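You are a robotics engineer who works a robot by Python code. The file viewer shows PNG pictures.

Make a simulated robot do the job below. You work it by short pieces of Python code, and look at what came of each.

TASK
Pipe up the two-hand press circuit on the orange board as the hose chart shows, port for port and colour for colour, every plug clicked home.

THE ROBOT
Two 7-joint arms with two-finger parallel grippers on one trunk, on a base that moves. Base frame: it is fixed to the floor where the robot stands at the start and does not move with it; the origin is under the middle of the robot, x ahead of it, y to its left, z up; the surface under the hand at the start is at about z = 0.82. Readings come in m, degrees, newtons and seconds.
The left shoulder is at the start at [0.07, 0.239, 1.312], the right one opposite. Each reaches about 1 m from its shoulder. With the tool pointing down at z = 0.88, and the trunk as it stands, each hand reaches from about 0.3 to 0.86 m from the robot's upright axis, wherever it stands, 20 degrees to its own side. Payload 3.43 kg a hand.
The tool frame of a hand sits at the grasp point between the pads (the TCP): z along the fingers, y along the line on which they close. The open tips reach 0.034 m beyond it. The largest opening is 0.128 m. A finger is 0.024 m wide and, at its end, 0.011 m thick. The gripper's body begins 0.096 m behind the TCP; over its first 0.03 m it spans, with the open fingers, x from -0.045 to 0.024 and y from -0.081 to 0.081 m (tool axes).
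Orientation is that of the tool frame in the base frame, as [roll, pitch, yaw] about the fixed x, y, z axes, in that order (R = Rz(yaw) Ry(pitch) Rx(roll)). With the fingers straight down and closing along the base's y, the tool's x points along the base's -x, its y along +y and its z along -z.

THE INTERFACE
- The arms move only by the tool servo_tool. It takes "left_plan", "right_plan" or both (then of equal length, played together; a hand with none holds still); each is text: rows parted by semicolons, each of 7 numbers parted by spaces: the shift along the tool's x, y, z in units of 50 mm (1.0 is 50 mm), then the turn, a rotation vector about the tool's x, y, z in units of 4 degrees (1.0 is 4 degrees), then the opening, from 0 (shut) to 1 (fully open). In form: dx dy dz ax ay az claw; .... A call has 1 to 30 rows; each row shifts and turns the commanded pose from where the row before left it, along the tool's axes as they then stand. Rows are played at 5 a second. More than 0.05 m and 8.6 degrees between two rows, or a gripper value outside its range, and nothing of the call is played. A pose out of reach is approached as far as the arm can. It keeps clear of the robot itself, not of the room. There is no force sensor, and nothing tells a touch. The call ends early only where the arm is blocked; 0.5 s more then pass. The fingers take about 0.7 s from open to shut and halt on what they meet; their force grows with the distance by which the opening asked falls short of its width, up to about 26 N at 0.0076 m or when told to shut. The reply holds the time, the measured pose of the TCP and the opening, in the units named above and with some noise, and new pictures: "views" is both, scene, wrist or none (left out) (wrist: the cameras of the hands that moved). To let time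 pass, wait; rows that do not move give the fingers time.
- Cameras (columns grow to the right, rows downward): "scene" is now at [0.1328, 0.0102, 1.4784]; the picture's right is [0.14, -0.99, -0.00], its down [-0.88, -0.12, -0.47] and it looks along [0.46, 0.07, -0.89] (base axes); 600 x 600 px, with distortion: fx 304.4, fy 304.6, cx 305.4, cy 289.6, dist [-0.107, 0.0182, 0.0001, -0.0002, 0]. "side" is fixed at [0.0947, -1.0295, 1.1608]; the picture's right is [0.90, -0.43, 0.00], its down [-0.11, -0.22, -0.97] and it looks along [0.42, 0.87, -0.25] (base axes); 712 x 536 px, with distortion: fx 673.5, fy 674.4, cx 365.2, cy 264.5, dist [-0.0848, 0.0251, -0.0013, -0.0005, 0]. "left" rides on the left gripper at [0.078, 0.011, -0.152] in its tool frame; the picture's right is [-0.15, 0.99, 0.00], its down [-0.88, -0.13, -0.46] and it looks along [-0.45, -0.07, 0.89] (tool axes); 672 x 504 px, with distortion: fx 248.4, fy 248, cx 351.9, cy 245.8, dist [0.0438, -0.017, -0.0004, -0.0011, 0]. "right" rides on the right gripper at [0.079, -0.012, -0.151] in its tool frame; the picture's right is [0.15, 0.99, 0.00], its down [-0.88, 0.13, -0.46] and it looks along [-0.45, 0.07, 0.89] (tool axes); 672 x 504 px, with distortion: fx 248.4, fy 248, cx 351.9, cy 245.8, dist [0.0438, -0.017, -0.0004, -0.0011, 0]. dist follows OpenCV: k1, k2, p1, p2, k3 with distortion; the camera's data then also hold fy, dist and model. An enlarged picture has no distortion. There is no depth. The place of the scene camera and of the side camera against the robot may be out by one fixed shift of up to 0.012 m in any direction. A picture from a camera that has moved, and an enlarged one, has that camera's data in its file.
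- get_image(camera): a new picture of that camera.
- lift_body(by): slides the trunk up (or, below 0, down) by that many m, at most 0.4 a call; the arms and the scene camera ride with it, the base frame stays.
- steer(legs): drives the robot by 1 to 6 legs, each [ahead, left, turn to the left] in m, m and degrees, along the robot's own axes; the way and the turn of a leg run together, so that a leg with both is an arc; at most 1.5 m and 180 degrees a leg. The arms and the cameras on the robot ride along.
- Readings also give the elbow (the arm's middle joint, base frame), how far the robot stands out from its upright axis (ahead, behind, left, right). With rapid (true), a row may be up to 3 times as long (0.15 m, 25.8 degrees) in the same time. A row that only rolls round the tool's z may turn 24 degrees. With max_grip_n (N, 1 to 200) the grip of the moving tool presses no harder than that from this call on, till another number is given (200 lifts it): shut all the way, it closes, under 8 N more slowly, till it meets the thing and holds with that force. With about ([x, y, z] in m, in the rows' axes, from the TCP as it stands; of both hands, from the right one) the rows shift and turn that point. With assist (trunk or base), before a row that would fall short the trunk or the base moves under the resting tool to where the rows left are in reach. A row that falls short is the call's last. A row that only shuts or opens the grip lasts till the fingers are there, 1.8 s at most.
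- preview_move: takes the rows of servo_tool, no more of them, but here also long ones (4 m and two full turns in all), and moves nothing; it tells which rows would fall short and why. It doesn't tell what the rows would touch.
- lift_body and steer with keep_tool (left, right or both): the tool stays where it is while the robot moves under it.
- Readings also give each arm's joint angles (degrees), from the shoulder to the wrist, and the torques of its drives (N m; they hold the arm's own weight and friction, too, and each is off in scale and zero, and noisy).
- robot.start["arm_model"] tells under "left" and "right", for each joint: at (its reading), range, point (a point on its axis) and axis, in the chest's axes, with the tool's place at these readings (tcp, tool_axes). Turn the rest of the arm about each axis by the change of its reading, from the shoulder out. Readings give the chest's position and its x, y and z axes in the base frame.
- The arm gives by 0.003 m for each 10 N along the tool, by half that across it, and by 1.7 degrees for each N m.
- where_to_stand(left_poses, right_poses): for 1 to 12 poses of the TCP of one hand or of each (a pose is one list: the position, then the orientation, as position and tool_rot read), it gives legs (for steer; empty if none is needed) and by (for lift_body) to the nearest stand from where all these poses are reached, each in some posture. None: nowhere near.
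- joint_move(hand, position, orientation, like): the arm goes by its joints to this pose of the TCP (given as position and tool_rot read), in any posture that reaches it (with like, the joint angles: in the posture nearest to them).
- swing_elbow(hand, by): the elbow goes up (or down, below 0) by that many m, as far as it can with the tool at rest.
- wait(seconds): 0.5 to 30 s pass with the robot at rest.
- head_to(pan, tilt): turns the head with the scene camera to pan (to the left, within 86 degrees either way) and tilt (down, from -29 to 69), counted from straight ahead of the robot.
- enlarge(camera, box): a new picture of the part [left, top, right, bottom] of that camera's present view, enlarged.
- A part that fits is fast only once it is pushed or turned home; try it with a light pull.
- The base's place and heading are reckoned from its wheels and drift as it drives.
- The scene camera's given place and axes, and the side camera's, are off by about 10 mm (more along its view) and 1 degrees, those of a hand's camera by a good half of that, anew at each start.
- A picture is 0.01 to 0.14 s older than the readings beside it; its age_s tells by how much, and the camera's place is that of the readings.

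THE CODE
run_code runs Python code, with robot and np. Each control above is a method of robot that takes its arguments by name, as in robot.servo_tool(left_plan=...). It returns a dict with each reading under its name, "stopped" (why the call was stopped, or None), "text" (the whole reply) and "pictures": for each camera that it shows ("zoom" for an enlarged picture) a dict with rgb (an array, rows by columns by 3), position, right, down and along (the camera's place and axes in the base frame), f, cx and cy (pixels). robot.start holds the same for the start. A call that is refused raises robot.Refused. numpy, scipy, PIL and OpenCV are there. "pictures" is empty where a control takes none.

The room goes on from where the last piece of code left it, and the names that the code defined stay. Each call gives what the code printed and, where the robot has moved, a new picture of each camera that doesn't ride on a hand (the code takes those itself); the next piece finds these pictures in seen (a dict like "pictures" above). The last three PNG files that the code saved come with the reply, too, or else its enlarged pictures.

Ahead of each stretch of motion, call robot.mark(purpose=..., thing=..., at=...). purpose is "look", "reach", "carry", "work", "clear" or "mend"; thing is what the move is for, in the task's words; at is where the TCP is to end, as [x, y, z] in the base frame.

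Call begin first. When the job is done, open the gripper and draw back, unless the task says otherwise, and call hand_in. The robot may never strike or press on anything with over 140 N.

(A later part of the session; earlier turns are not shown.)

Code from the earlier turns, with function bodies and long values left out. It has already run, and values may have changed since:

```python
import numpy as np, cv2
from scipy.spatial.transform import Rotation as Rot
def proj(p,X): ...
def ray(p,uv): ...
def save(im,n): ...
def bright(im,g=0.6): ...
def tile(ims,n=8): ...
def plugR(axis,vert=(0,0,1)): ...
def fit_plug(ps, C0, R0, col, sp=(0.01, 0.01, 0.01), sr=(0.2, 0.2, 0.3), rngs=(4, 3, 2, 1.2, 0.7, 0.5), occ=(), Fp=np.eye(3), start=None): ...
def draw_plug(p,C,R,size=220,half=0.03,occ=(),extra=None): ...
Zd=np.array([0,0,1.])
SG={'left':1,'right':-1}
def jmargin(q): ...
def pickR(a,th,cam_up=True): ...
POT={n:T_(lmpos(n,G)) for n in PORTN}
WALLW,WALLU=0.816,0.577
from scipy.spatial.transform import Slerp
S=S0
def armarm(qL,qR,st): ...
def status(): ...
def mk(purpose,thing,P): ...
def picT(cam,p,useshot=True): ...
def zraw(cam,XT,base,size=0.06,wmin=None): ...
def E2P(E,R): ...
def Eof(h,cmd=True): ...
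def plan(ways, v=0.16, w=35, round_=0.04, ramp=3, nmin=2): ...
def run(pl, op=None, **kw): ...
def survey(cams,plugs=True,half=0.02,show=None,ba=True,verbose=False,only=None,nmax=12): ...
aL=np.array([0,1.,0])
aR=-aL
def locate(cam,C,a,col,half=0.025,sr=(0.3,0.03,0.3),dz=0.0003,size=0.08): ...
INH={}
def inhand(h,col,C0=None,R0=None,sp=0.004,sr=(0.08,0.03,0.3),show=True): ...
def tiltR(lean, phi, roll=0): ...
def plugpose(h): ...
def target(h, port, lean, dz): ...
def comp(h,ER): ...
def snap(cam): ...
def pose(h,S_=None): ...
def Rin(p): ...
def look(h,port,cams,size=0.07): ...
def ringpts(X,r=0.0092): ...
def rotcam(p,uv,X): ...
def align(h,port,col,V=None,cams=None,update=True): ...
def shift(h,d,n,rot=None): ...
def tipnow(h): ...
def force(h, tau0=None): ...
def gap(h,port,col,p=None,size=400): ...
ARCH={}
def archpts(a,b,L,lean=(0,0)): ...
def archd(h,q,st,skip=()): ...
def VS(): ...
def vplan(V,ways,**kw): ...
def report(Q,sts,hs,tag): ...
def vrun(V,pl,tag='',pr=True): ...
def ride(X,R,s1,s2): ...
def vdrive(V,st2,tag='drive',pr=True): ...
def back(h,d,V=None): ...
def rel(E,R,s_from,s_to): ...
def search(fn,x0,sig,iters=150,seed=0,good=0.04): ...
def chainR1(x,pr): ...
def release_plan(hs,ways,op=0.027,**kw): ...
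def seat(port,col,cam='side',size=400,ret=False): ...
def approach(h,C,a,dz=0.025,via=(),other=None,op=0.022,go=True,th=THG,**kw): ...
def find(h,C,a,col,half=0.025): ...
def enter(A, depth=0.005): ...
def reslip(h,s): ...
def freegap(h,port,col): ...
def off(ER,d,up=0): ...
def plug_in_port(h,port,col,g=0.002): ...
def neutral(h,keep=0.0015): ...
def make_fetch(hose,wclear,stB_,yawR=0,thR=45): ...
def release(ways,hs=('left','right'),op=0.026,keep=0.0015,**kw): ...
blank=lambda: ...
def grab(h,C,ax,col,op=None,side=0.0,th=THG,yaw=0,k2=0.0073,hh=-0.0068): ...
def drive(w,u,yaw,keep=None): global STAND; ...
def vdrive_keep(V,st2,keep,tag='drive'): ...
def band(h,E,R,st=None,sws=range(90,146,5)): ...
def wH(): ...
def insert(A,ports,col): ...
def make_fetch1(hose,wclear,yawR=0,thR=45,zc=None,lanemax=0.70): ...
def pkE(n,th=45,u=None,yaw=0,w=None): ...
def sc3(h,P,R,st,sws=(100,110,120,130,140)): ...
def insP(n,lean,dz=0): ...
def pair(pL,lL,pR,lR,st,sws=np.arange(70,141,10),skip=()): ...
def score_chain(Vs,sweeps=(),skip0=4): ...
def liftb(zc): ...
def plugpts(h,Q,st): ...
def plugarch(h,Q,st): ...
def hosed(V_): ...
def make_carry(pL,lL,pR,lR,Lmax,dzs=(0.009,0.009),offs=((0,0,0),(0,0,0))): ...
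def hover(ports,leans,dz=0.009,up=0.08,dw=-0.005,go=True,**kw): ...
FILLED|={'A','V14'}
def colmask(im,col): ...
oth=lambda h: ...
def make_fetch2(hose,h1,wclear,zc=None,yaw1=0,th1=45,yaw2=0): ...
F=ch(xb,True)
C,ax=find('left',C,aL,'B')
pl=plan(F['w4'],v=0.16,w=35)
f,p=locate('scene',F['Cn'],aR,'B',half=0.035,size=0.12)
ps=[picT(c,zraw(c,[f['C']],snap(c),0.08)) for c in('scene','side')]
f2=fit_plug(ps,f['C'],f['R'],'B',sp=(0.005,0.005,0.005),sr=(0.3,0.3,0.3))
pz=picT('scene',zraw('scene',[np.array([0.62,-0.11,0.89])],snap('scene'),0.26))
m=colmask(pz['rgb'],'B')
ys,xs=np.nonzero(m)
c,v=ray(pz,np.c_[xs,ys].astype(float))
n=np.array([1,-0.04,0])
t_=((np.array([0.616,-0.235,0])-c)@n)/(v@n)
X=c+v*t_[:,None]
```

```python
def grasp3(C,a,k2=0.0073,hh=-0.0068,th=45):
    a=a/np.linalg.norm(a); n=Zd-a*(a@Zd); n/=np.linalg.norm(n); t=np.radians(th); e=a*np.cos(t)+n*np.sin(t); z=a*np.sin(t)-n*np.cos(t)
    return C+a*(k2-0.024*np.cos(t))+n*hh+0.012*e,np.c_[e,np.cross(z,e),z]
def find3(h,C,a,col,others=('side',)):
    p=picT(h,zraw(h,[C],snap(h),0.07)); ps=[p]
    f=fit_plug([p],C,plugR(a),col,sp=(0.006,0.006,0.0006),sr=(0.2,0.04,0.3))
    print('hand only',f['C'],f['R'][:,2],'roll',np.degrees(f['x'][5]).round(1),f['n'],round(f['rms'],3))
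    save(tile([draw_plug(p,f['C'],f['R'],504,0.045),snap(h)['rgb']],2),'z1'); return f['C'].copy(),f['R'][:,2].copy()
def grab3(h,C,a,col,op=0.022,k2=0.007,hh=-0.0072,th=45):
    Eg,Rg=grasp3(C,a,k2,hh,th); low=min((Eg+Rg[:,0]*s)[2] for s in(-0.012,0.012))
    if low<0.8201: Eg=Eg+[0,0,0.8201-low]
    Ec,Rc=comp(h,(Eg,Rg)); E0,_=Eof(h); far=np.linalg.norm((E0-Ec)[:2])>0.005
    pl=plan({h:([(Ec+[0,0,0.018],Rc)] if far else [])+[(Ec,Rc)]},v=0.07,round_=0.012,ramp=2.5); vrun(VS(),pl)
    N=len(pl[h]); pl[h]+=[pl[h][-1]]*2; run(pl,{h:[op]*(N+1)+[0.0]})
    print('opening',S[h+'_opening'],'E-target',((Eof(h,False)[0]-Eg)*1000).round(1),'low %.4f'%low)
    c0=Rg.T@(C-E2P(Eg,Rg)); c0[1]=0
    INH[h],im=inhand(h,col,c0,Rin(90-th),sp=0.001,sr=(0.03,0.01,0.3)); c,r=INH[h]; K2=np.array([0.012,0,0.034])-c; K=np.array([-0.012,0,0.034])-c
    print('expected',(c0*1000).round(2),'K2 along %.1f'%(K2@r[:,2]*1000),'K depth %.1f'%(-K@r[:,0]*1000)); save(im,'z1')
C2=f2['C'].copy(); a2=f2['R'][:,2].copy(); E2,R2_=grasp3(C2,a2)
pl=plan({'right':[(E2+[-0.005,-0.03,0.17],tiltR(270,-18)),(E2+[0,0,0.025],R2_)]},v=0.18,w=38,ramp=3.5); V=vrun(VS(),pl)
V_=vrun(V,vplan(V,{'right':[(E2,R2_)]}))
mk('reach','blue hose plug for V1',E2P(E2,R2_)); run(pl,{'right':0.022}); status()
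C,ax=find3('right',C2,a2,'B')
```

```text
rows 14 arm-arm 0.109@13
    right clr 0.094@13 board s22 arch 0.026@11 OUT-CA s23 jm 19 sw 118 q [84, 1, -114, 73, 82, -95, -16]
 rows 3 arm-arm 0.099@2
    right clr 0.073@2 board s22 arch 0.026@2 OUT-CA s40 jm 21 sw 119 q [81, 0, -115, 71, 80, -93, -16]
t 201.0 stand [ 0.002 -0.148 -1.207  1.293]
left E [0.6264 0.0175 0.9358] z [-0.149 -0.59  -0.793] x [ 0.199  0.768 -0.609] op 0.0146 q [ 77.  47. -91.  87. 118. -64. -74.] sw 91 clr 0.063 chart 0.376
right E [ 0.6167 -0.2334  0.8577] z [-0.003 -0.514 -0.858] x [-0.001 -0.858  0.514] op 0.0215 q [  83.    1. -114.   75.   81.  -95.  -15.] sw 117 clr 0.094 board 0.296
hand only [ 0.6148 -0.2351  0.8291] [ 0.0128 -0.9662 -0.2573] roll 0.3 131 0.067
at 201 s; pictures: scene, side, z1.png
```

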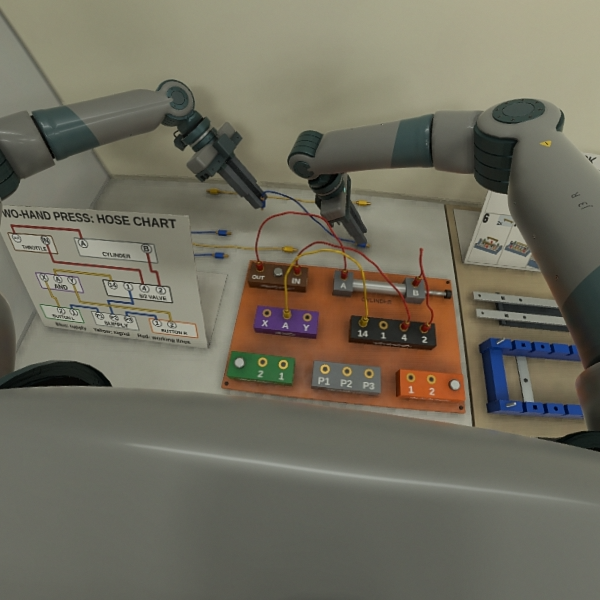

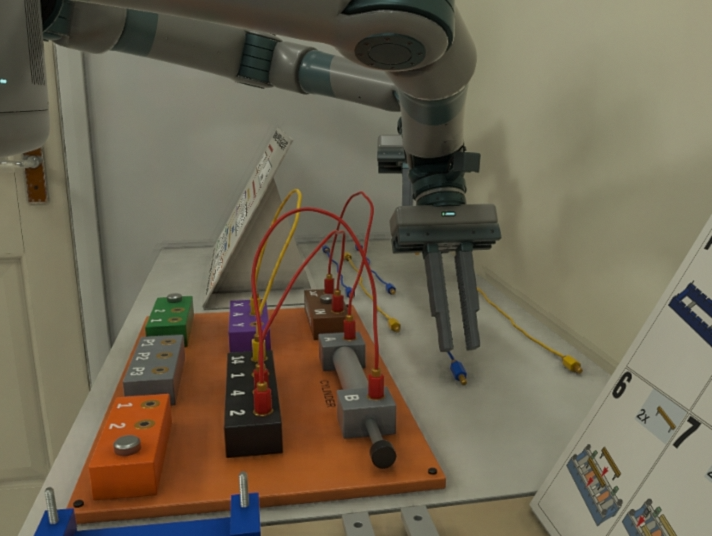

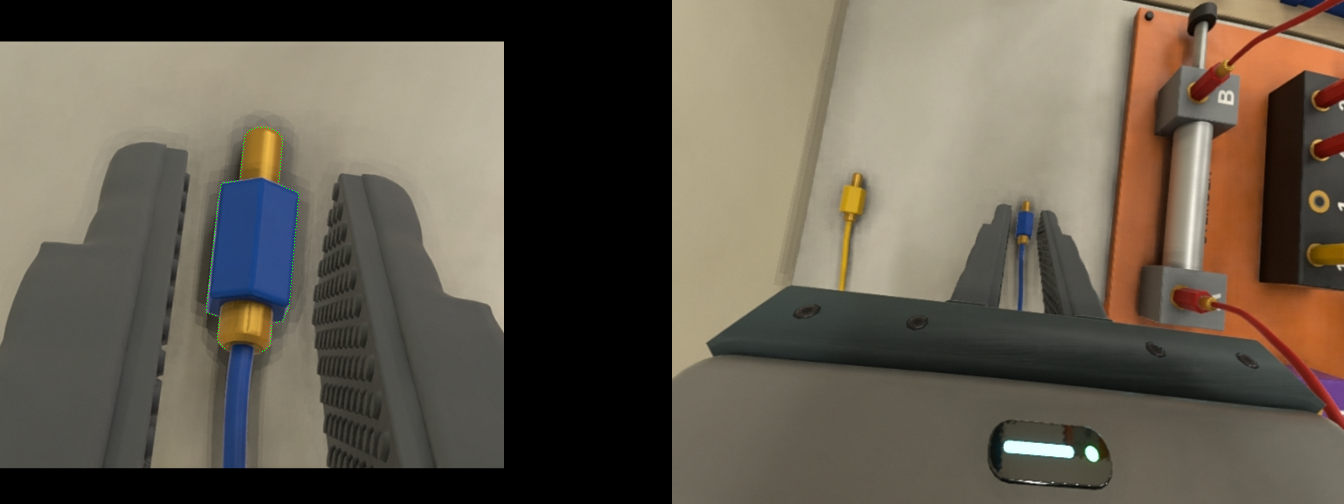

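```python
grab3('right',C,ax,'B'); status()
VS_=VS()
for lL,lR in((165,200),(155,200),(145,205),(135,205)):
    ch=make_carry('P2',lL,'V1',lR,0.27)
    x0=[-0.27,-0.24,0,0.30,-0.15,1.11,0.37,-0.32,1.11,130,35,230,35,-0.005]
    print(lL,lR,ch(x0,False))
K=ch(x0,True)
```

```text
rows 4 arm-arm 0.102@3
    right clr 0.070@3 board s22 arch 0.021@3 OUT-CA s40 jm 20 sw 117 q [80, 1, -114, 72, 78, -93, -17]
opening 0.0147 E-target [-0.4  0.2 -1.3] low 0.8247
right in hand [ 0.2   0.03 36.64] axis [0.7095 0.0032 0.7047] pitch 45.2 tip [17.28  0.11 53.6 ] n 131 rms 0.066
expected [ 0.14  0.   35.96] K2 along 6.5 K depth 6.7
t 202.7 stand [ 0.002 -0.148 -1.207  1.293]
left E [0.6264 0.0176 0.9358] z [-0.149 -0.59  -0.793] x [ 0.199  0.768 -0.609] op 0.0146 q [ 77.  47. -91.  87. 118. -64. -74.] sw 91 clr 0.063 chart 0.376
right E [ 0.6143 -0.2338  0.8294] z [ 0.013 -0.504 -0.864] x [ 0.013 -0.864  0.504] op 0.0147 q [  81.    1. -114.   74.   79.  -93.  -15.] sw 118 clr 0.069 board 0.293
165 200 0.024312850138377088
155 200 0.02703413660411215
145 205 0.030204820876456026
135 205 0.030204820876456026
lift rows 14 arm-arm 0.110@0
    left clr 0.063@0 chart s48 arch 0.070@9 OUT-CA s0 jm 16 sw 91 q [96, 48, -91, 128, 76, -61, 35]
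    right clr 0.079@0 board s22 arch 0.026@0 OUT-CA s40 jm 22 sw 85 q [89, 43, -83, 115, 78, -64, 25]
drive rows 11 arm-arm 0.149@0
    left clr 0.113@1 chart s37 arch 0.051@6 A-V14 s0 jm 16 sw 91 q [96, 48, -91, 128, 76, -61, 35]
    right clr 0.154@0 wall s0 arch 0.053@8 CB-V2 s0 jm 29 sw 85 q [89, 43, -83, 115, 78, -64, 25]
hover rows 10 arm-arm 0.083@7
    left clr 0.110@9 board s32 arch 0.093@1 A-V14 s7 jm 9 sw 93 q [61, 42, -93, 128, 24, -55, 56]
    right clr 0.090@9 board s37 arch 0.010@9 IN-V4 s0 jm 22 sw 88 q [61, 34, -87, 116, 22, -66, 67]
plug-arch [0.068 0.031 0.034] hose span [0.24 0.22 0.21 0.2  0.19 0.19 0.18 0.18 0.18 0.18 0.18 0.17 0.17 0.15 0.14 0.14 0.13 0.13 0.13 0.13 0.13]
at 203 s; pictures: scene, side, z1.png
```

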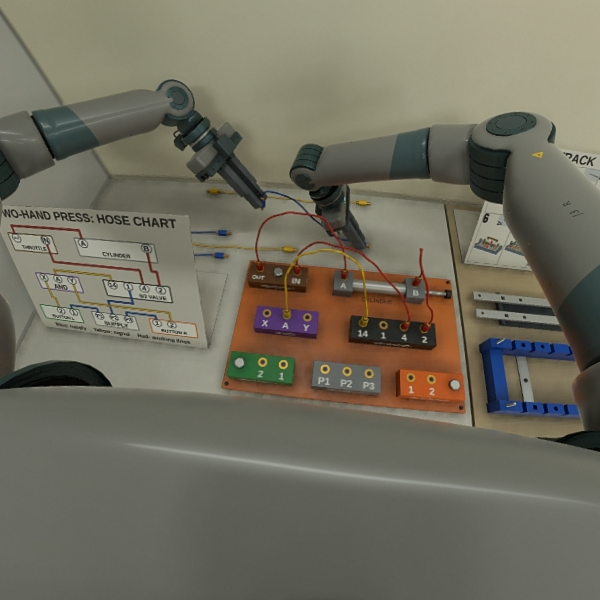

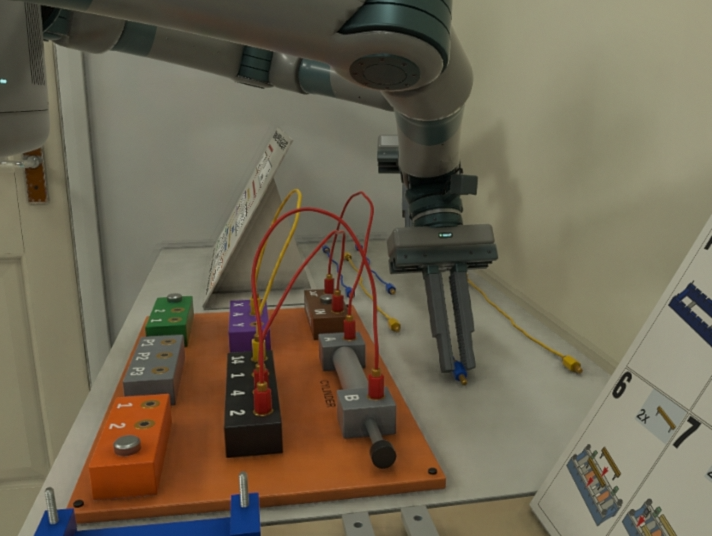

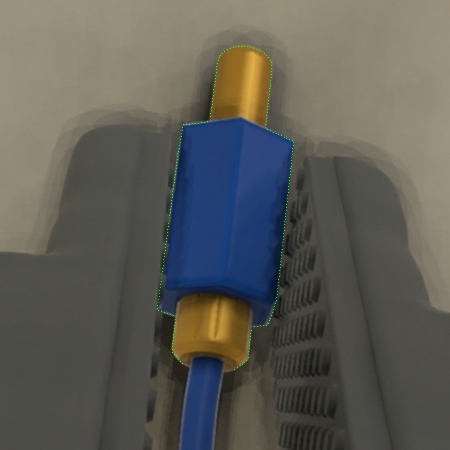

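```python
def make_carry(pL,lL,pR,lR,Lmax,vias=((-0.005,0,0.08),(-0.005,0,0.08)),dzs=(0.009,0.009),offs=((0,0,0),(0,0,0))):
    def chain(x,pr):
        V=VS_; st=V['st']; stI=(x[0],x[1],x[2],st[3])
        HL=target('left',POT[pL]+offs[0],lL,dzs[0]); HR=target('right',POT[pR]+offs[1],lR,dzs[1])
        topL=(np.array(x[3:6]),tiltR(x[9],x[10])); topR=(np.array(x[6:9]),tiltR(x[11],x[12]))
        EL,RL=back('left',0,V); ER,RR=back('right',0,V); tL=rel(*topL,stI,st); tR=rel(*topR,stI,st)
        mid=lambda a,b,s:Slerp([0,1],Rot.from_matrix([a,b]))([s]).as_matrix()[0]
        def up(E,R,t):
            if E[2]<0.87: return [(E+[0,0,0.035],mid(R,t[1],0.04)),(E+(t[0]-E)*[0.2,0.6,0.7],mid(R,t[1],0.5)),t]
            return [(E+(t[0]-E)*[0.2,0.5,0.6],mid(R,t[1],0.4)),t]
        w1={'left':up(EL,RL,tL),'right':up(ER,RR,tR)}
        V1=vrun(V,vplan(V,w1,v=0.18,w=38),'lift',pr); V2=vdrive(V1,stI,pr=pr)
        w2={'left':[(HL[0]+vias[0],HL[1]),HL],'right':[(HR[0]+vias[1],HR[1]),HR]}
        V3=vrun(V2,vplan(V2,w2,v=0.16,w=35),'hover',pr)
        pa=[min(plugarch(h,V1['Q'][h],st) for h in SG),min(plugarch(h,V1['q'][h][None],tuple(np.array(st)+(np.array(stI)-st)*s)) for h in SG for s in np.linspace(0,1,13)),min(plugarch(h,V3['Q'][h],stI) for h in SG)]
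        hd=np.r_[hosed(V1)[3:],hosed(V3)]
        if pr: print('plug-arch',np.round(pa,3),'hose span',hd.round(2)); return dict(w1=w1,stI=stI,w2=w2,HL=HL,HR=HR,V3=V3,vias=dict(zip(('left','right'),vias)),PT={'left':pL,'right':pR},LE={'left':lL,'right':lR})
        V3s=dict(V3); V3s['Q']={h:V3['Q'][h][:-3] for h in SG}
        return min(score_chain([V1,V3s],[(V1,stI)],skip0=2),min(pa[:2])+0.005,pa[2]+0.015,Lmax-hd.max()+0.04,armarm(V3['Q']['left'],V3['Q']['right'],stI).min(),min(jmargin(V3['Q'][h]).min() for h in SG)/200)
    return chain
def hover2(K,dz=0.009,go=True,**kw):
    H={h:comp(h,target(h,K['PT'][h],K['LE'][h],dz)) for h in SG}
    pl=plan({h:[(H[h][0]+K['vias'][h],H[h][1]),H[h]] for h in H},**{**dict(v=0.16,w=35),**kw}); V=vrun(VS(),pl)
    if go and V: run(pl)
    return V
ch=make_carry('P2',145,'V1',195,0.27,vias=((-0.015,0.015,0.06),(-0.035,-0.008,0.045)))
x0=[-0.29,-0.24,0,0.27,-0.15,1.12,0.32,-0.32,1.12,130,35,230,35]
xb=search(ch,x0,[0.02,0.03,2,0.02,0.02,0.01,0.02,0.02,0.01,10,6,10,6],iters=150,good=0.04); K=ch(xb,True)
```

```text
best 0.041 [-0.292, -0.245, 0.604, 0.266, -0.151, 1.123, 0.324, -0.32, 1.119, 132.846, 35.035, 230.074, 36.03]
lift rows 14 arm-arm 0.106@0
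    left clr 0.063@0 chart s48 arch 0.067@7 OUT-CA s0 jm 14 sw 91 q [98, 47, -91, 130, 76, -62, 40]
    right clr 0.078@0 board s22 arch 0.024@2 OUT-CA s23 jm 22 sw 84 q [89, 45, -81, 120, 77, -65, 29]
drive rows 11 arm-arm 0.143@0
    left clr 0.126@0 chart s37 arch 0.065@5 A-V14 s0 jm 14 sw 91 q [98, 47, -91, 130, 76, -62, 40]
    right clr 0.179@0 wall s0 arch 0.066@7 CB-V2 s0 jm 24 sw 84 q [89, 45, -81, 120, 77, -65, 29]
hover rows 11 arm-arm 0.064@10
    left clr 0.111@10 board s32 arch 0.102@10 A-V14 s7 jm 8 sw 97 q [65, 38, -98, 127, 18, -62, 70]
    right clr 0.094@10 board s37 arch 0.012@10 IN-V4 s0 jm 18 sw 88 q [62, 29, -88, 113, 20, -74, 75]
plug-arch [0.067 0.046 0.034] hose span [0.23 0.22 0.21 0.2  0.19 0.18 0.18 0.18 0.17 0.17 0.17 0.17 0.17 0.16 0.15 0.14 0.14 0.13 0.13 0.13 0.13 0.13]
at 203 s; pictures: none, as the robot has not moved
```

```python
mk('carry','blue hose P2-V1',E2P(*K['HR']))
run(plan(K['w1'],v=0.18,w=38)); status()
print([plugpose(h)[0].round(3) for h in SG]); VV=vdrive(VS(),K['stI'])
drive(*K['stI'][:3]); survey(['scene'],nmax=6); status()
for h in SG: INH[h],_=inhand(h,'B',sp=0.001,sr=(0.03,0.01,0.3))
V=hover2(K,go=False); blank()
```

```text
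t 206.7 stand [ 0.002 -0.148 -1.207  1.29 ]
left E [ 0.5627 -0.0722  1.1246] z [ 0.378 -0.436 -0.817] x [-0.533  0.619 -0.577] op 0.0146 q [103.  48. -95. 132.  76. -60.  42.] sw 94 clr 0.129 chart 0.243
right E [ 0.6141 -0.2414  1.1214] z [ 0.394  0.441 -0.807] x [-0.535 -0.603 -0.591] op 0.0147 q [ 92.  45. -84. 121.  77. -63.  31.] sw 86 clr 0.186 wall 0.3
[array([ 0.564, -0.075,  1.124]), array([ 0.615, -0.24 ,  1.119])]
drive rows 11 arm-arm 0.142@0
    left clr 0.129@0 chart s37 arch 0.072@5 A-V14 s0 jm 12 sw 94 q [103, 48, -95, 132, 76, -60, 42]
    right clr 0.186@0 wall s0 arch 0.074@7 CB-V2 s0 jm 23 sw 86 q [92, 45, -84, 121, 77, -63, 31]
scene 5 of 6 P2 Y3R B1R X R2 | mean offset mm [-2.7  0.2 -0. ] sd [0.2 0.3 0. ]
t 209.5 stand [-0.293 -0.24   0.282  1.29 ]
left E [ 0.2661 -0.1489  1.1238] z [ 0.39  -0.424 -0.817] x [-0.553  0.601 -0.576] op 0.0146 q [103.  48. -95. 132.  76. -60.  42.] sw 94 clr 0.215 lwall 0.244
right E [ 0.3236 -0.3185  1.1208] z [ 0.378  0.453 -0.807] x [-0.519 -0.619 -0.59 ] op 0.0147 q [ 92.  45. -84. 121.  77. -63.  31.] sw 86 clr 0.27 model 0.3
left in hand [-1.82 -0.25 35.77] axis [0.7125 0.0032 0.7016] pitch 45.4 tip [15.33 -0.17 52.66] n 133 rms 0.066
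right in hand [ 0.2   0.04 36.67] axis [ 0.7166 -0.0021  0.6975] pitch 45.8 tip [17.44 -0.01 53.45] n 128 rms 0.079
 rows 11 arm-arm 0.063@10
    left clr 0.110@10 board s32 arch 0.103@10 A-V14 s7 jm 8 sw 98 q [66, 38, -99, 128, 18, -63, 71]
    right clr 0.092@10 board s37 arch 0.012@10 IN-V4 s0 jm 18 sw 90 q [64, 30, -90, 113, 19, -73, 77]
at 210 s; pictures: scene, side, blank.png
```

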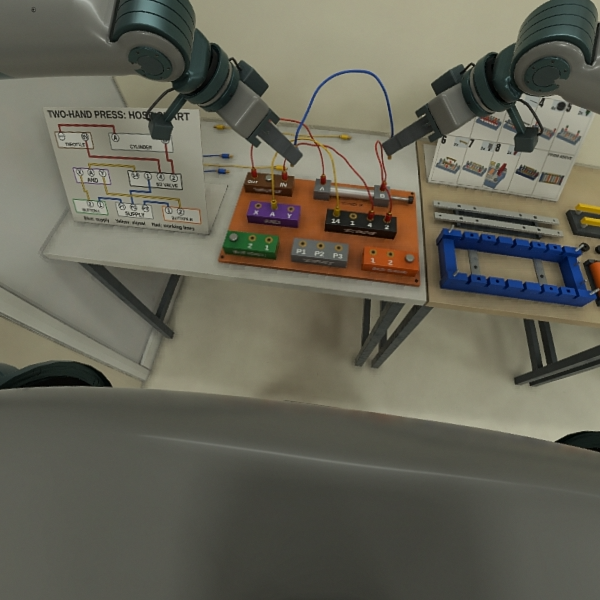

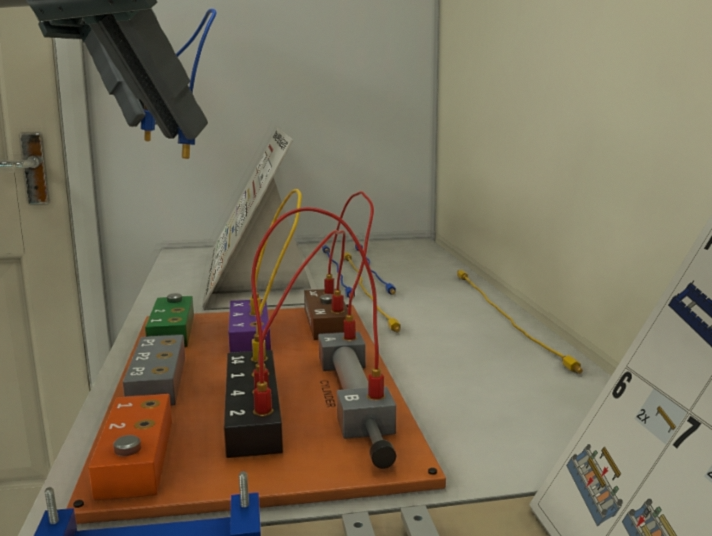

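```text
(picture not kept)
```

```python
hover2(K); status(); PT=K['PT']
AL={h:align(h,PT[h],'B') for h in SG}
save(tile(AL['left']['ims']+AL['right']['ims'],3),'z1')
```

```text
rows 11 arm-arm 0.063@10
    left clr 0.110@10 board s32 arch 0.103@10 A-V14 s7 jm 8 sw 98 q [66, 38, -99, 128, 18, -63, 71]
    right clr 0.092@10 board s37 arch 0.012@10 IN-V4 s0 jm 18 sw 90 q [64, 30, -90, 113, 19, -73, 77]
t 212.3 stand [-0.293 -0.24   0.282  1.291]
left E [ 0.2697 -0.2059  0.8975] z [ 0.583 -0.412 -0.7  ] x [-0.573  0.401 -0.714] op 0.0146 q [  68.   38. -102.  129.   16.  -63.   73.] sw 99 clr 0.114 board 0.201
right E [ 0.3793 -0.2799  0.8993] z [ 0.693  0.184 -0.697] x [-0.674 -0.178 -0.717] op 0.0147 q [ 65.  29. -92. 114.  19. -74.  80.] sw 92 clr 0.096 board 0.278
left P2 tip-port mm [-1.84  0.6   9.97] axis [-0.001 -0.008 -1.   ] shift [-1.4  0.3  0.7] {'left': 119, 'right': 65, 'side': 52} left(0.5,0.6) right(1.9,1.5) side(0.0,-0.0)
right V1 tip-port mm [1.19 1.84 7.46] axis [-0.006 -0.001 -1.   ] shift [-0.4 -0.  -1.6] {'right': 127} right(2.8,0.8) left no ring side no ring
at 212 s; pictures: scene, side, z1.png
```

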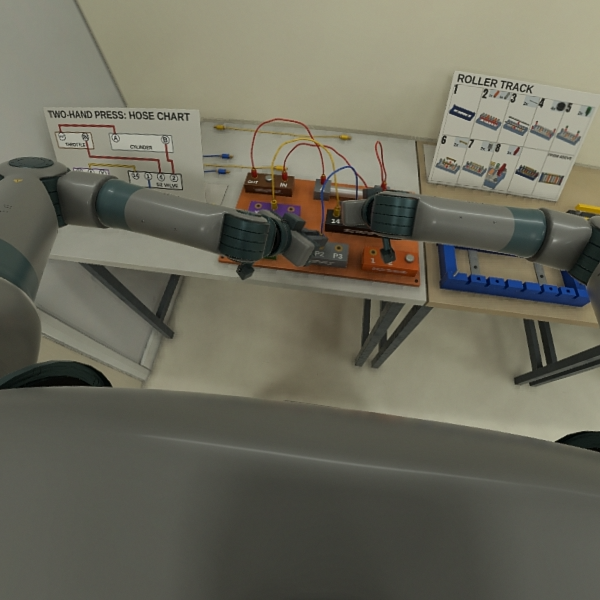

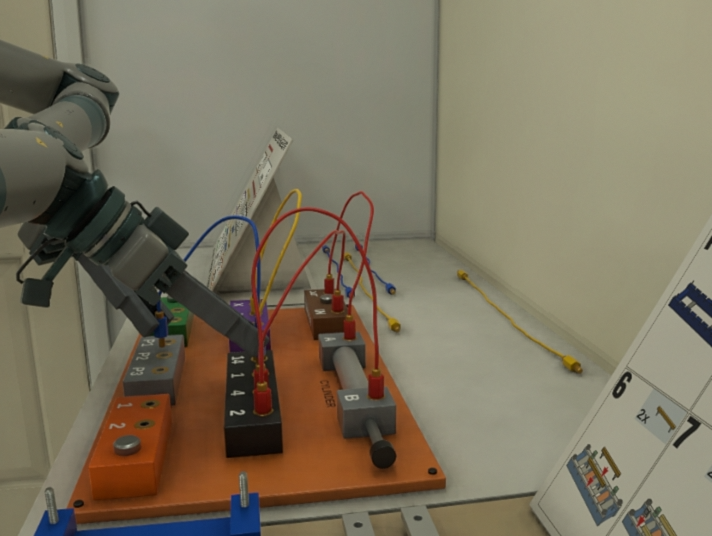

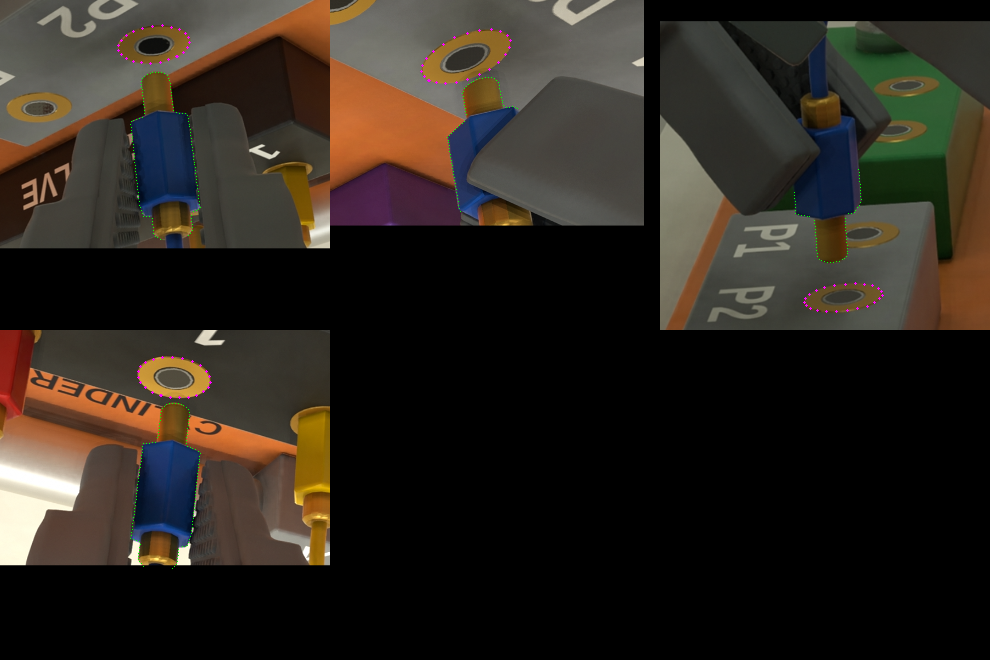

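```python
A_=AL['right']; X=POT['V1']; ims=[]
for cam in('left','side'):
    p=picT(cam,zraw(cam,[X+[0,0,0.012]],snap(cam),0.06),False)
    ims.append(draw_plug(p,A_['C'],A_['R'],600,0.035,extra=ringpts(X)))
save(tile(ims,2),'z1')
```

```text
at 212 s; pictures: z1.png
```

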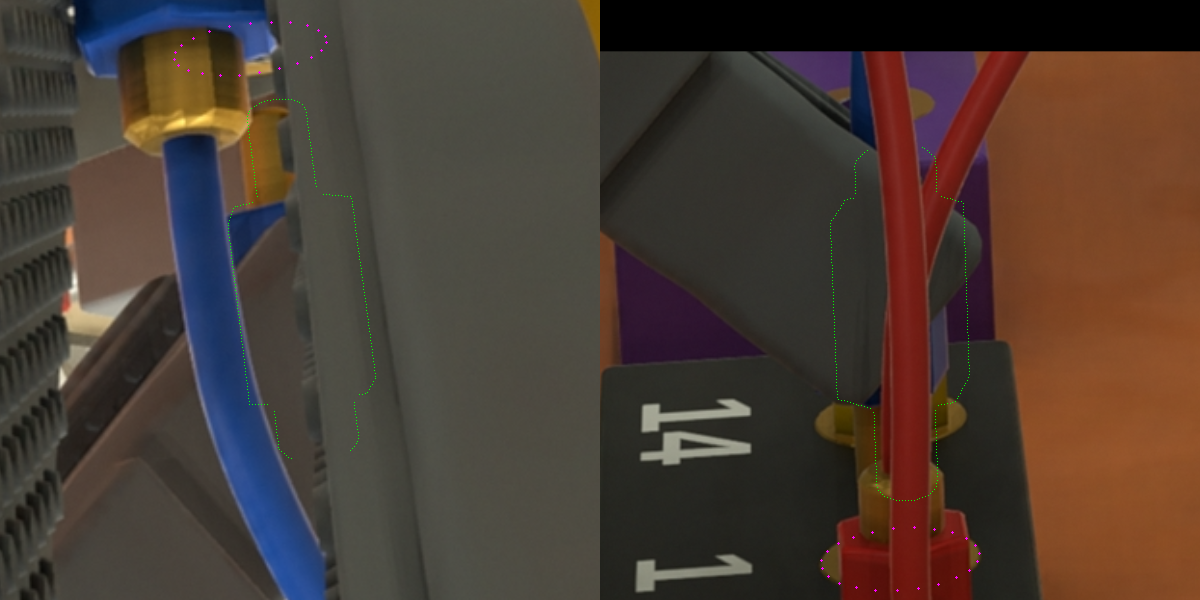

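```python
pS=picT('side',snap('side')); v=A_['C']-A_['ps']['right']['position']; v/=np.linalg.norm(v); vs=A_['C']-pS['position']; e=np.cross(vs,Zd); e/=np.linalg.norm(e)
s_=-0.0023/(v@e); AL['right']['d']=A_['d']+s_*v; print(e,v,AL['right']['d']*1000)
mk('work','blue hose P2-V1',E2P(*target('right','V1',195,-0.013)))
ok=insert(AL,PT,'B'); print(ok); status()
```

```text
[ 0.9999 -0.0117  0.    ] [ 0.8646  0.2856 -0.4135] [-1.1222  1.0734  8.5621]
left P2 gap mm 9.90 (score 0.87) slip -0.04 tilt [0.001 0.001] plug n 95 F [-0.9 -0.6  3.6] err z 1.38
right V1 gap mm 9.70 (score 0.83) slip 0.09 tilt [ 0.012 -0.004] plug n 96 F [-0.9  0.3  4.4] err z 1.7
left P2 gap mm 0.65 (score 0.53) slip -0.09 tilt [ 0.011 -0.003] plug n 97 F [-4.6  3.8 17.1] err z 7.54
right V1 gap mm 0.55 (score 0.78) slip 0.07 tilt [ 0.027 -0.005] plug n 97 F [ 0.8 -2.1 16.1] err z 9.23
True
t 215.1 stand [-0.293 -0.24   0.282  1.289]
left E [ 0.272  -0.2064  0.873 ] z [ 0.592 -0.41  -0.694] x [-0.566  0.402 -0.72 ] op 0.0146 q [  65.   38. -102.  126.   13.  -61.   74.] sw 100 clr 0.088 board 0.209
right E [ 0.3783 -0.282   0.8779] z [ 0.709  0.186 -0.68 ] x [-0.657 -0.177 -0.733] op 0.0147 q [ 62.  29. -92. 112.  15. -72.  80.] sw 92 clr 0.07 board 0.281
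at 215 s; pictures: scene, side, z1.png
```

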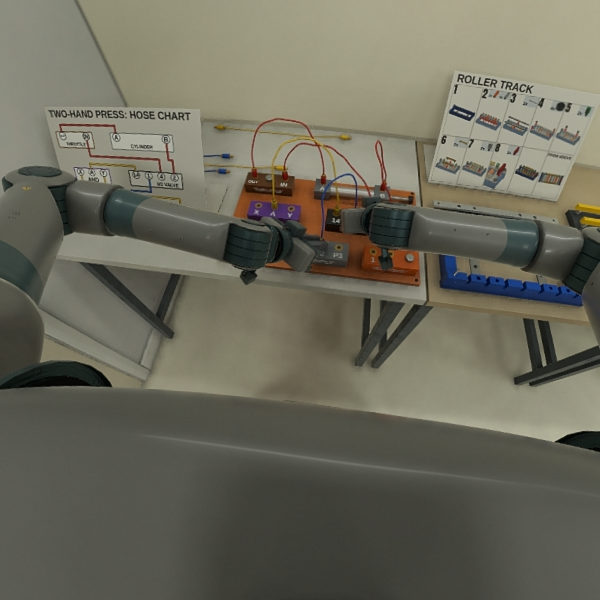

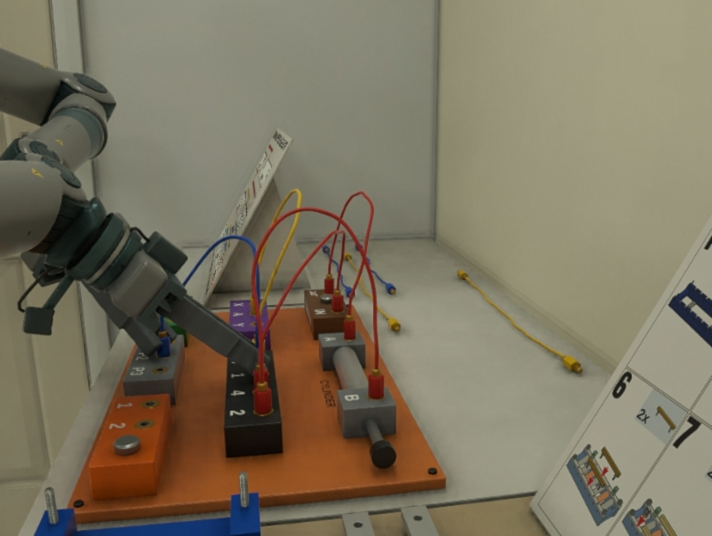

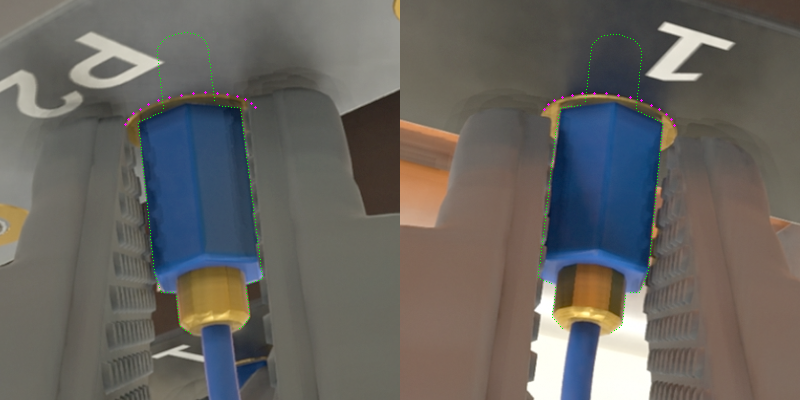

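```python
FILLED|={'P2','V1'}; ARCH['P2-V1']=archpts('P2','V1',0.30); print(ARCH['P2-V1'].max(0), aR, aL)
for yaw in(-10,0,10,14,18):
    for zc in(1.29,1.25):
        print(yaw,zc,['%s %d/%d/%d'%(((w0,u0,yw),)+tuple(np.array(sc3('right',*pkE('Y3R',yaw=yaw),(w0,u0,yw,zc),sws=(90,100,110,120,130,140)))*[1000,1,1])) for w0,u0,yw in((0.02,-0.08,0),(0.02,0,0),(0.02,-0.08,8),(0.02,-0.12,-5))])
for yaw in(0,-10,-15):
    for zc in(1.29,1.25):
        print('L',yaw,zc,['%s %d/%d/%d'%(((w0,u0,yw),)+tuple(np.array(sc3('left',*pkE('Y3L',yaw=yaw,u=0.04,w=0.735),(w0,u0,yw,zc),sws=(90,100,110,120,130,140)))*[1000,1,1])) for w0,u0,yw in((0.02,-0.08,0),(0.02,0,0),(0.02,-0.08,8),(0.02,-0.12,-5))])
```

```text
[ 0.3792 -0.2081  1.0162] [-0. -1. -0.] [0. 1. 0.]
-10 1.29 ['(0.02, -0.08, 0) -1000/0/0', '(0.02, 0, 0) -1000/0/0', '(0.02, -0.08, 8) -1000/0/0', '(0.02, -0.12, -5) -1000/0/0']
-10 1.25 ['(0.02, -0.08, 0) -1000/0/0', '(0.02, 0, 0) -38/95/18', '(0.02, -0.08, 8) -40/95/29', '(0.02, -0.12, -5) -1000/0/0']
0 1.29 ['(0.02, -0.08, 0) -1000/0/0', '(0.02, 0, 0) -10/105/34', '(0.02, -0.08, 8) -10/105/39', '(0.02, -0.12, -5) -1000/0/0']
0 1.25 ['(0.02, -0.08, 0) -10/95/24', '(0.02, 0, 0) -10/105/43', '(0.02, -0.08, 8) -10/95/47', '(0.02, -0.12, -5) -1000/0/0']
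10 1.29 ['(0.02, -0.08, 0) 6/95/38', '(0.02, 0, 0) 6/105/51', '(0.02, -0.08, 8) 6/95/53', '(0.02, -0.12, -5) -1000/0/0']
10 1.25 ['(0.02, -0.08, 0) 6/125/45', '(0.02, 0, 0) 6/95/56', '(0.02, -0.08, 8) 6/95/59', '(0.02, -0.12, -5) -13/95/14']
14 1.29 ['(0.02, -0.08, 0) 14/105/44', '(0.02, 0, 0) 14/115/56', '(0.02, -0.08, 8) 14/95/58', '(0.02, -0.12, -5) -1000/0/0']
14 1.25 ['(0.02, -0.08, 0) 14/95/51', '(0.02, 0, 0) 14/95/61', '(0.02, -0.08, 8) 14/95/63', '(0.02, -0.12, -5) 14/105/31']
18 1.29 ['(0.02, -0.08, 0) 21/135/50', '(0.02, 0, 0) 21/105/60', '(0.02, -0.08, 8) 21/95/62', '(0.02, -0.12, -5) 21/95/30']
18 1.25 ['(0.02, -0.08, 0) 21/105/56', '(0.02, 0, 0) 21/105/65', '(0.02, -0.08, 8) 21/115/67', '(0.02, -0.12, -5) 21/125/39']
L 0 1.29 ['(0.02, -0.08, 0) 0/95/19', '(0.02, 0, 0) -1000/0/0', '(0.02, -0.08, 8) -1000/0/0', '(0.02, -0.12, -5) 15/135/46']
L 0 1.25 ['(0.02, -0.08, 0) 15/135/33', '(0.02, 0, 0) -1000/0/0', '(0.02, -0.08, 8) -1000/0/0', '(0.02, -0.12, -5) 15/135/52']
L -10 1.29 ['(0.02, -0.08, 0) 33/135/43', '(0.02, 0, 0) -1000/0/0', '(0.02, -0.08, 8) -17/95/13', '(0.02, -0.12, -5) 33/125/58']
L -10 1.25 ['(0.02, -0.08, 0) 33/135/49', '(0.02, 0, 0) -12/135/26', '(0.02, -0.08, 8) -2/135/31', '(0.02, -0.12, -5) 33/125/63']
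L -15 1.29 ['(0.02, -0.08, 0) 42/135/50', '(0.02, 0, 0) 0/135/28', '(0.02, -0.08, 8) 4/135/32', '(0.02, -0.12, -5) 42/125/63']
L -15 1.25 ['(0.02, -0.08, 0) 42/135/56', '(0.02, 0, 0) 4/135/38', '(0.02, -0.08, 8) 1/135/41', '(0.02, -0.12, -5) 42/125/68']
at 215 s; pictures: none, as the robot has not moved
```

```python
VS_=VS(); VS_['cmd']={h:neutral(h) for h in SG}
bl=back('left',0.07,VS_); br=back('right',0.075,VS_)
wc={'left':[bl,(bl[0]+[-0.01,0.03,0.11],tiltR(130,30))],'right':[br,(br[0]+[-0.015,-0.03,0.11],tiltR(220,32))]}
ch=make_fetch2('Y3','right',wc,yaw1=15,yaw2=-10)
x0=[0.02,-0.08,0, 0.62,0.17,1.145,93,-7, -0.03,-15, 0.66,-0.31,20,0]
WALLW+=0.025
try: xb=search(ch,x0,[0.01,0.03,3, 0.02,0.03,0.015,10,12, 0.03,10, 0.02,0.03,6,8],iters=300,good=0.042)
finally: WALLW-=0.025
F=ch(xb,True); print(WALLW)
```

```text
best 0.031 [0.02, -0.079, 1.05, 0.619, 0.178, 1.141, 89.744, -10.622, -0.034, -12.818, 0.655, -0.302, 18.855, -0.447]
clear rows 16 arm-arm 0.067@0
    right clr 0.079@0 board s37 arch 0.007@0 P2-V1 s7 jm 12 sw 93 q [100, 25, -94, 77, 91, -103, -38]
    left clr 0.092@0 board s32 arch 0.008@0 P2-V1 s7 jm 6 sw 103 q [113, 37, -106, 100, 102, -94, -32]
drive rows 11 arm-arm 0.234@0
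    left clr 0.053@5 chart s0 arch 0.167@0 A-V14 s7 jm 21 sw 103 q [113, 37, -106, 100, 102, -94, -32]
    right clr 0.029@10 wall s14 arch 0.059@2 CB-V2 s7 jm 12 sw 93 q [100, 25, -94, 77, 91, -103, -38]
pick1 rows 12 arm-arm 0.172@5
    right clr 0.016@6 wall s24 arch 0.072@11 CB-V2 s49 jm 13 sw 119 q [77, -2, -117, 49, 64, -92, -44]
lift1 rows 13 arm-arm 0.201@1
    right clr 0.015@1 wall s24 arch 0.073@0 CB-V2 s49 jm 22 sw 88 q [78, 48, -87, 94, 95, -71, -46]
pick2 rows 15 arm-arm 0.135@14
    left clr 0.024@8 wall s32 arch 0.082@14 OUT-CA s44 jm 15 sw 131 q [79, -8, -128, 44, 77, -90, -41]
second plug [0.7427 0.0732 0.8269]
0.816
at 215 s; pictures: none, as the robot has not moved
```

```python
ch=make_fetch2('Y3','right',wc,yaw1=15,yaw2=-14)
x0=[0.02,-0.08,1, 0.60,0.17,1.145,90,-10, -0.03,-13, 0.61,-0.40,12,0]
WALLW+=0.025
try: xb=search(ch,x0,[0.01,0.03,3, 0.02,0.03,0.015,10,12, 0.03,10, 0.006,0.008,6,8],iters=250,good=0.04)
finally: WALLW-=0.025
F=ch(xb,True)
```

```text
best 0.031 [0.02, -0.092, 1.054, 0.602, 0.161, 1.145, 94.242, -15.175, -0.044, -13.026, 0.609, -0.397, 11.48, 1.656]
clear rows 16 arm-arm 0.068@0
    right clr 0.079@0 board s37 arch 0.007@0 P2-V1 s7 jm 13 sw 94 q [101, 24, -95, 76, 92, -102, -38]
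    left clr 0.092@0 board s32 arch 0.008@0 P2-V1 s7 jm 6 sw 103 q [113, 35, -106, 102, 102, -98, -24]
drive rows 11 arm-arm 0.213@0
    left clr 0.059@6 chart s0 arch 0.172@1 A-V14 s7 jm 17 sw 103 q [113, 35, -106, 102, 102, -98, -24]
    right clr 0.029@10 wall s14 arch 0.059@2 CB-V2 s7 jm 13 sw 94 q [101, 24, -95, 76, 92, -102, -38]
pick1 rows 13 arm-arm 0.158@6
    right clr 0.016@7 wall s24 arch 0.069@12 CB-V2 s49 jm 13 sw 119 q [76, -4, -117, 46, 64, -92, -45]
lift1 rows 12 arm-arm 0.194@1
    right clr 0.016@0 wall s24 arch 0.071@0 CB-V2 s49 jm 21 sw 91 q [82, 57, -92, 102, 92, -74, -47]
pick2 rows 16 arm-arm 0.122@13
    left clr 0.043@15 chart s48 arch 0.044@15 OUT-CA s44 jm 8 sw 132 q [78, -15, -127, 44, 76, -92, -39]
second plug [ 0.7144 -0.0227  0.8269]
at 215 s; pictures: none, as the robot has not moved
```

```python
stA=F['stA']; Eg=F['Eg']
F['w1']['right'][-1]=rel(np.array([Eg[0]-0.07,Eg[1]-0.044,1.118]),tiltR(277,-13),stA,VS_['st'])
F['via1']=[(Eg+[-0.02,-0.02,0.14],tiltR(285,-35))]
V1=vrun(VS_,vplan(VS_,F['w1'],v=0.2,w=40),'clear'); V2=vdrive(V1,stA)
V3=vrun(V2,vplan(V2,{'right':F['via1']+[(Eg+[0,0,0.025],pickR(F['a1'],45))]}),'pick')
mk('clear','blue hose P2-V1',E2P(*F['w1']['right'][-1]))
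ok=release(F['w1'],v=0.2,w=40,op=0.024); print(ok); status()
ims=[seat(p,'B','scene') for p in('P2','V1')]+[seat(p,'B','side') for p in('P2',)]
save(tile(ims,3),'z1')
```

```text
clear rows 17 arm-arm 0.067@0
    right clr 0.079@0 board s37 arch 0.007@0 P2-V1 s7 jm 12 sw 92 q [100, 27, -93, 86, 91, -103, -39]
    left clr 0.092@0 board s32 arch 0.008@0 P2-V1 s7 jm 6 sw 105 q [115, 34, -108, 102, 103, -97, -24]
drive rows 11 arm-arm 0.202@0
    left clr 0.059@6 chart s0 arch 0.172@1 A-V14 s7 jm 18 sw 105 q [115, 34, -108, 102, 103, -97, -24]
    right clr 0.063@10 wall s24 arch 0.055@3 CB-V2 s7 jm 12 sw 92 q [100, 27, -93, 86, 91, -103, -39]
pick rows 12 arm-arm 0.154@6
    right clr 0.016@11 wall s24 arch 0.077@11 CB-V2 s49 jm 12 sw 117 q [78, -2, -115, 50, 64, -95, -44]
True
t 219.7 stand [-0.293 -0.24   0.282  1.289]
left E [0.2924 0.0043 1.1463] z [-0.018  0.261 -0.965] x [-0.056  0.964  0.261] op 0.0236 q [ 116.   35. -108.  103.  104.  -96.  -23.] sw 105 clr 0.168 chart 0.342
right E [ 0.3762 -0.4343  1.1177] z [ 0.029 -0.221 -0.975] x [ 0.105 -0.969  0.223] op 0.0237 q [ 104.   28.  -97.   88.   94. -100.  -37.] sw 96 clr 0.212 model 0.336
P2 scene face above port mm -0.58 ring gap 1.20 (0.61) xy [ 0.5 -0.1] tilt [0.024 0.012] n 53 rms 0.053
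V1 scene face above port mm -0.86 ring gap 0.75 (0.56) xy [ 0.3 -0.2] tilt [0.038 0.007] n 53 rms 0.040
P2 side face above port mm -0.27 ring gap 0.55 (0.77) xy [-0.2  1. ] tilt [-0.007  0.02 ] n 77 rms 0.079
at 220 s; pictures: scene, side, z1.png
```

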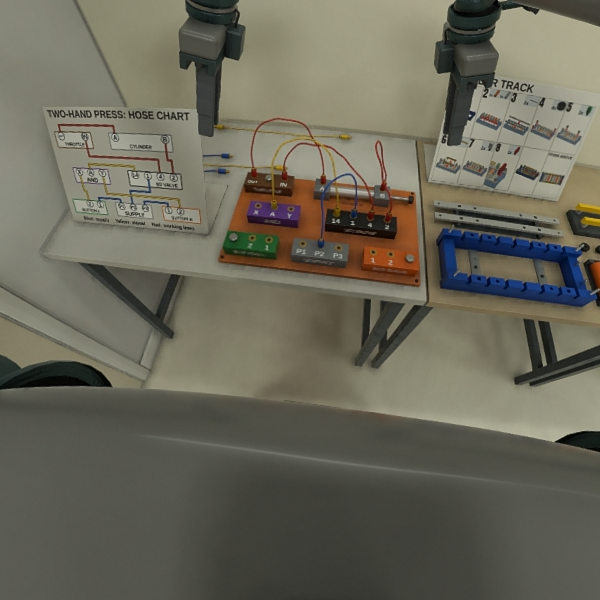

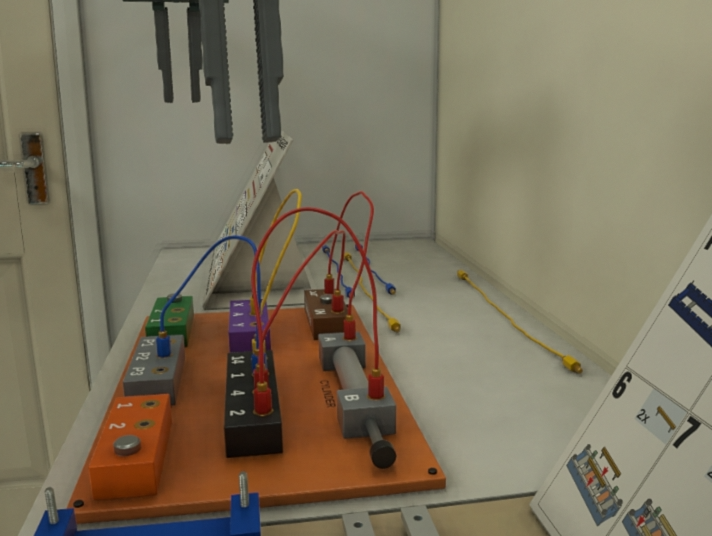

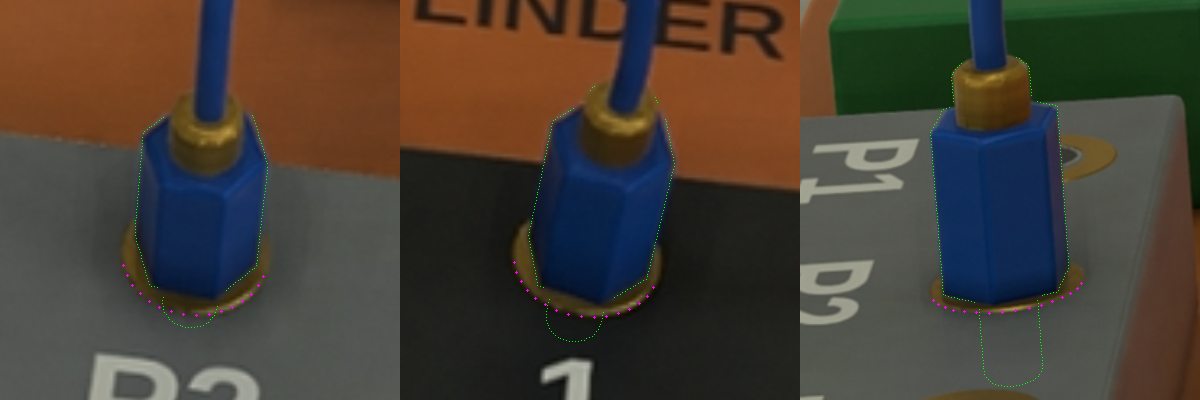

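```python
mk('reach','yellow hose plug for Button R port 2',E2P(Eg,pickR(F['a1'],45)))
drive(*stA[:3]); survey(['scene'],nmax=6); status()
ims=[]
for cam in('side','scene'):
    X=np.array([[WALLW+d,WALLU,z] for z in np.arange(0.84,1.0,0.01) for d in(-0.01,0,0.01)])
    p=picT(cam,zraw(cam,X,snap(cam),0.2)); im=bright(p['rgb'],0.8).copy()
    for uv in proj(p,X): cv2.circle(im,tuple(int(round(v)) for v in uv),1,(255,0,0),-1)
    ims.append(cv2.resize(im,(600,int(600*im.shape[0]/im.shape[1]))))
save(tile(ims,2),'z1')
```

```text
scene 5 of 6 L1 Y3R B1R R2 Y3L | mean offset mm [ 3.2  0.5 -0. ] sd [0.7 0.7 0. ]
t 223.1 stand [ 0.028 -0.092  0.789  1.291]
left E [0.6087 0.1628 1.1452] z [-0.016  0.26  -0.965] x [-0.069  0.963  0.26 ] op 0.0236 q [ 116.   35. -108.  104.  104.  -96.  -23.] sw 105 clr 0.133 lwall 0.342
right E [ 0.6932 -0.2774  1.1192] z [ 0.025 -0.223 -0.975] x [ 0.115 -0.968  0.224] op 0.0237 q [ 104.   28.  -97.   88.   94. -100.  -37.] sw 96 clr 0.064 wall 0.335
at 223 s; pictures: scene, side, z1.png
```

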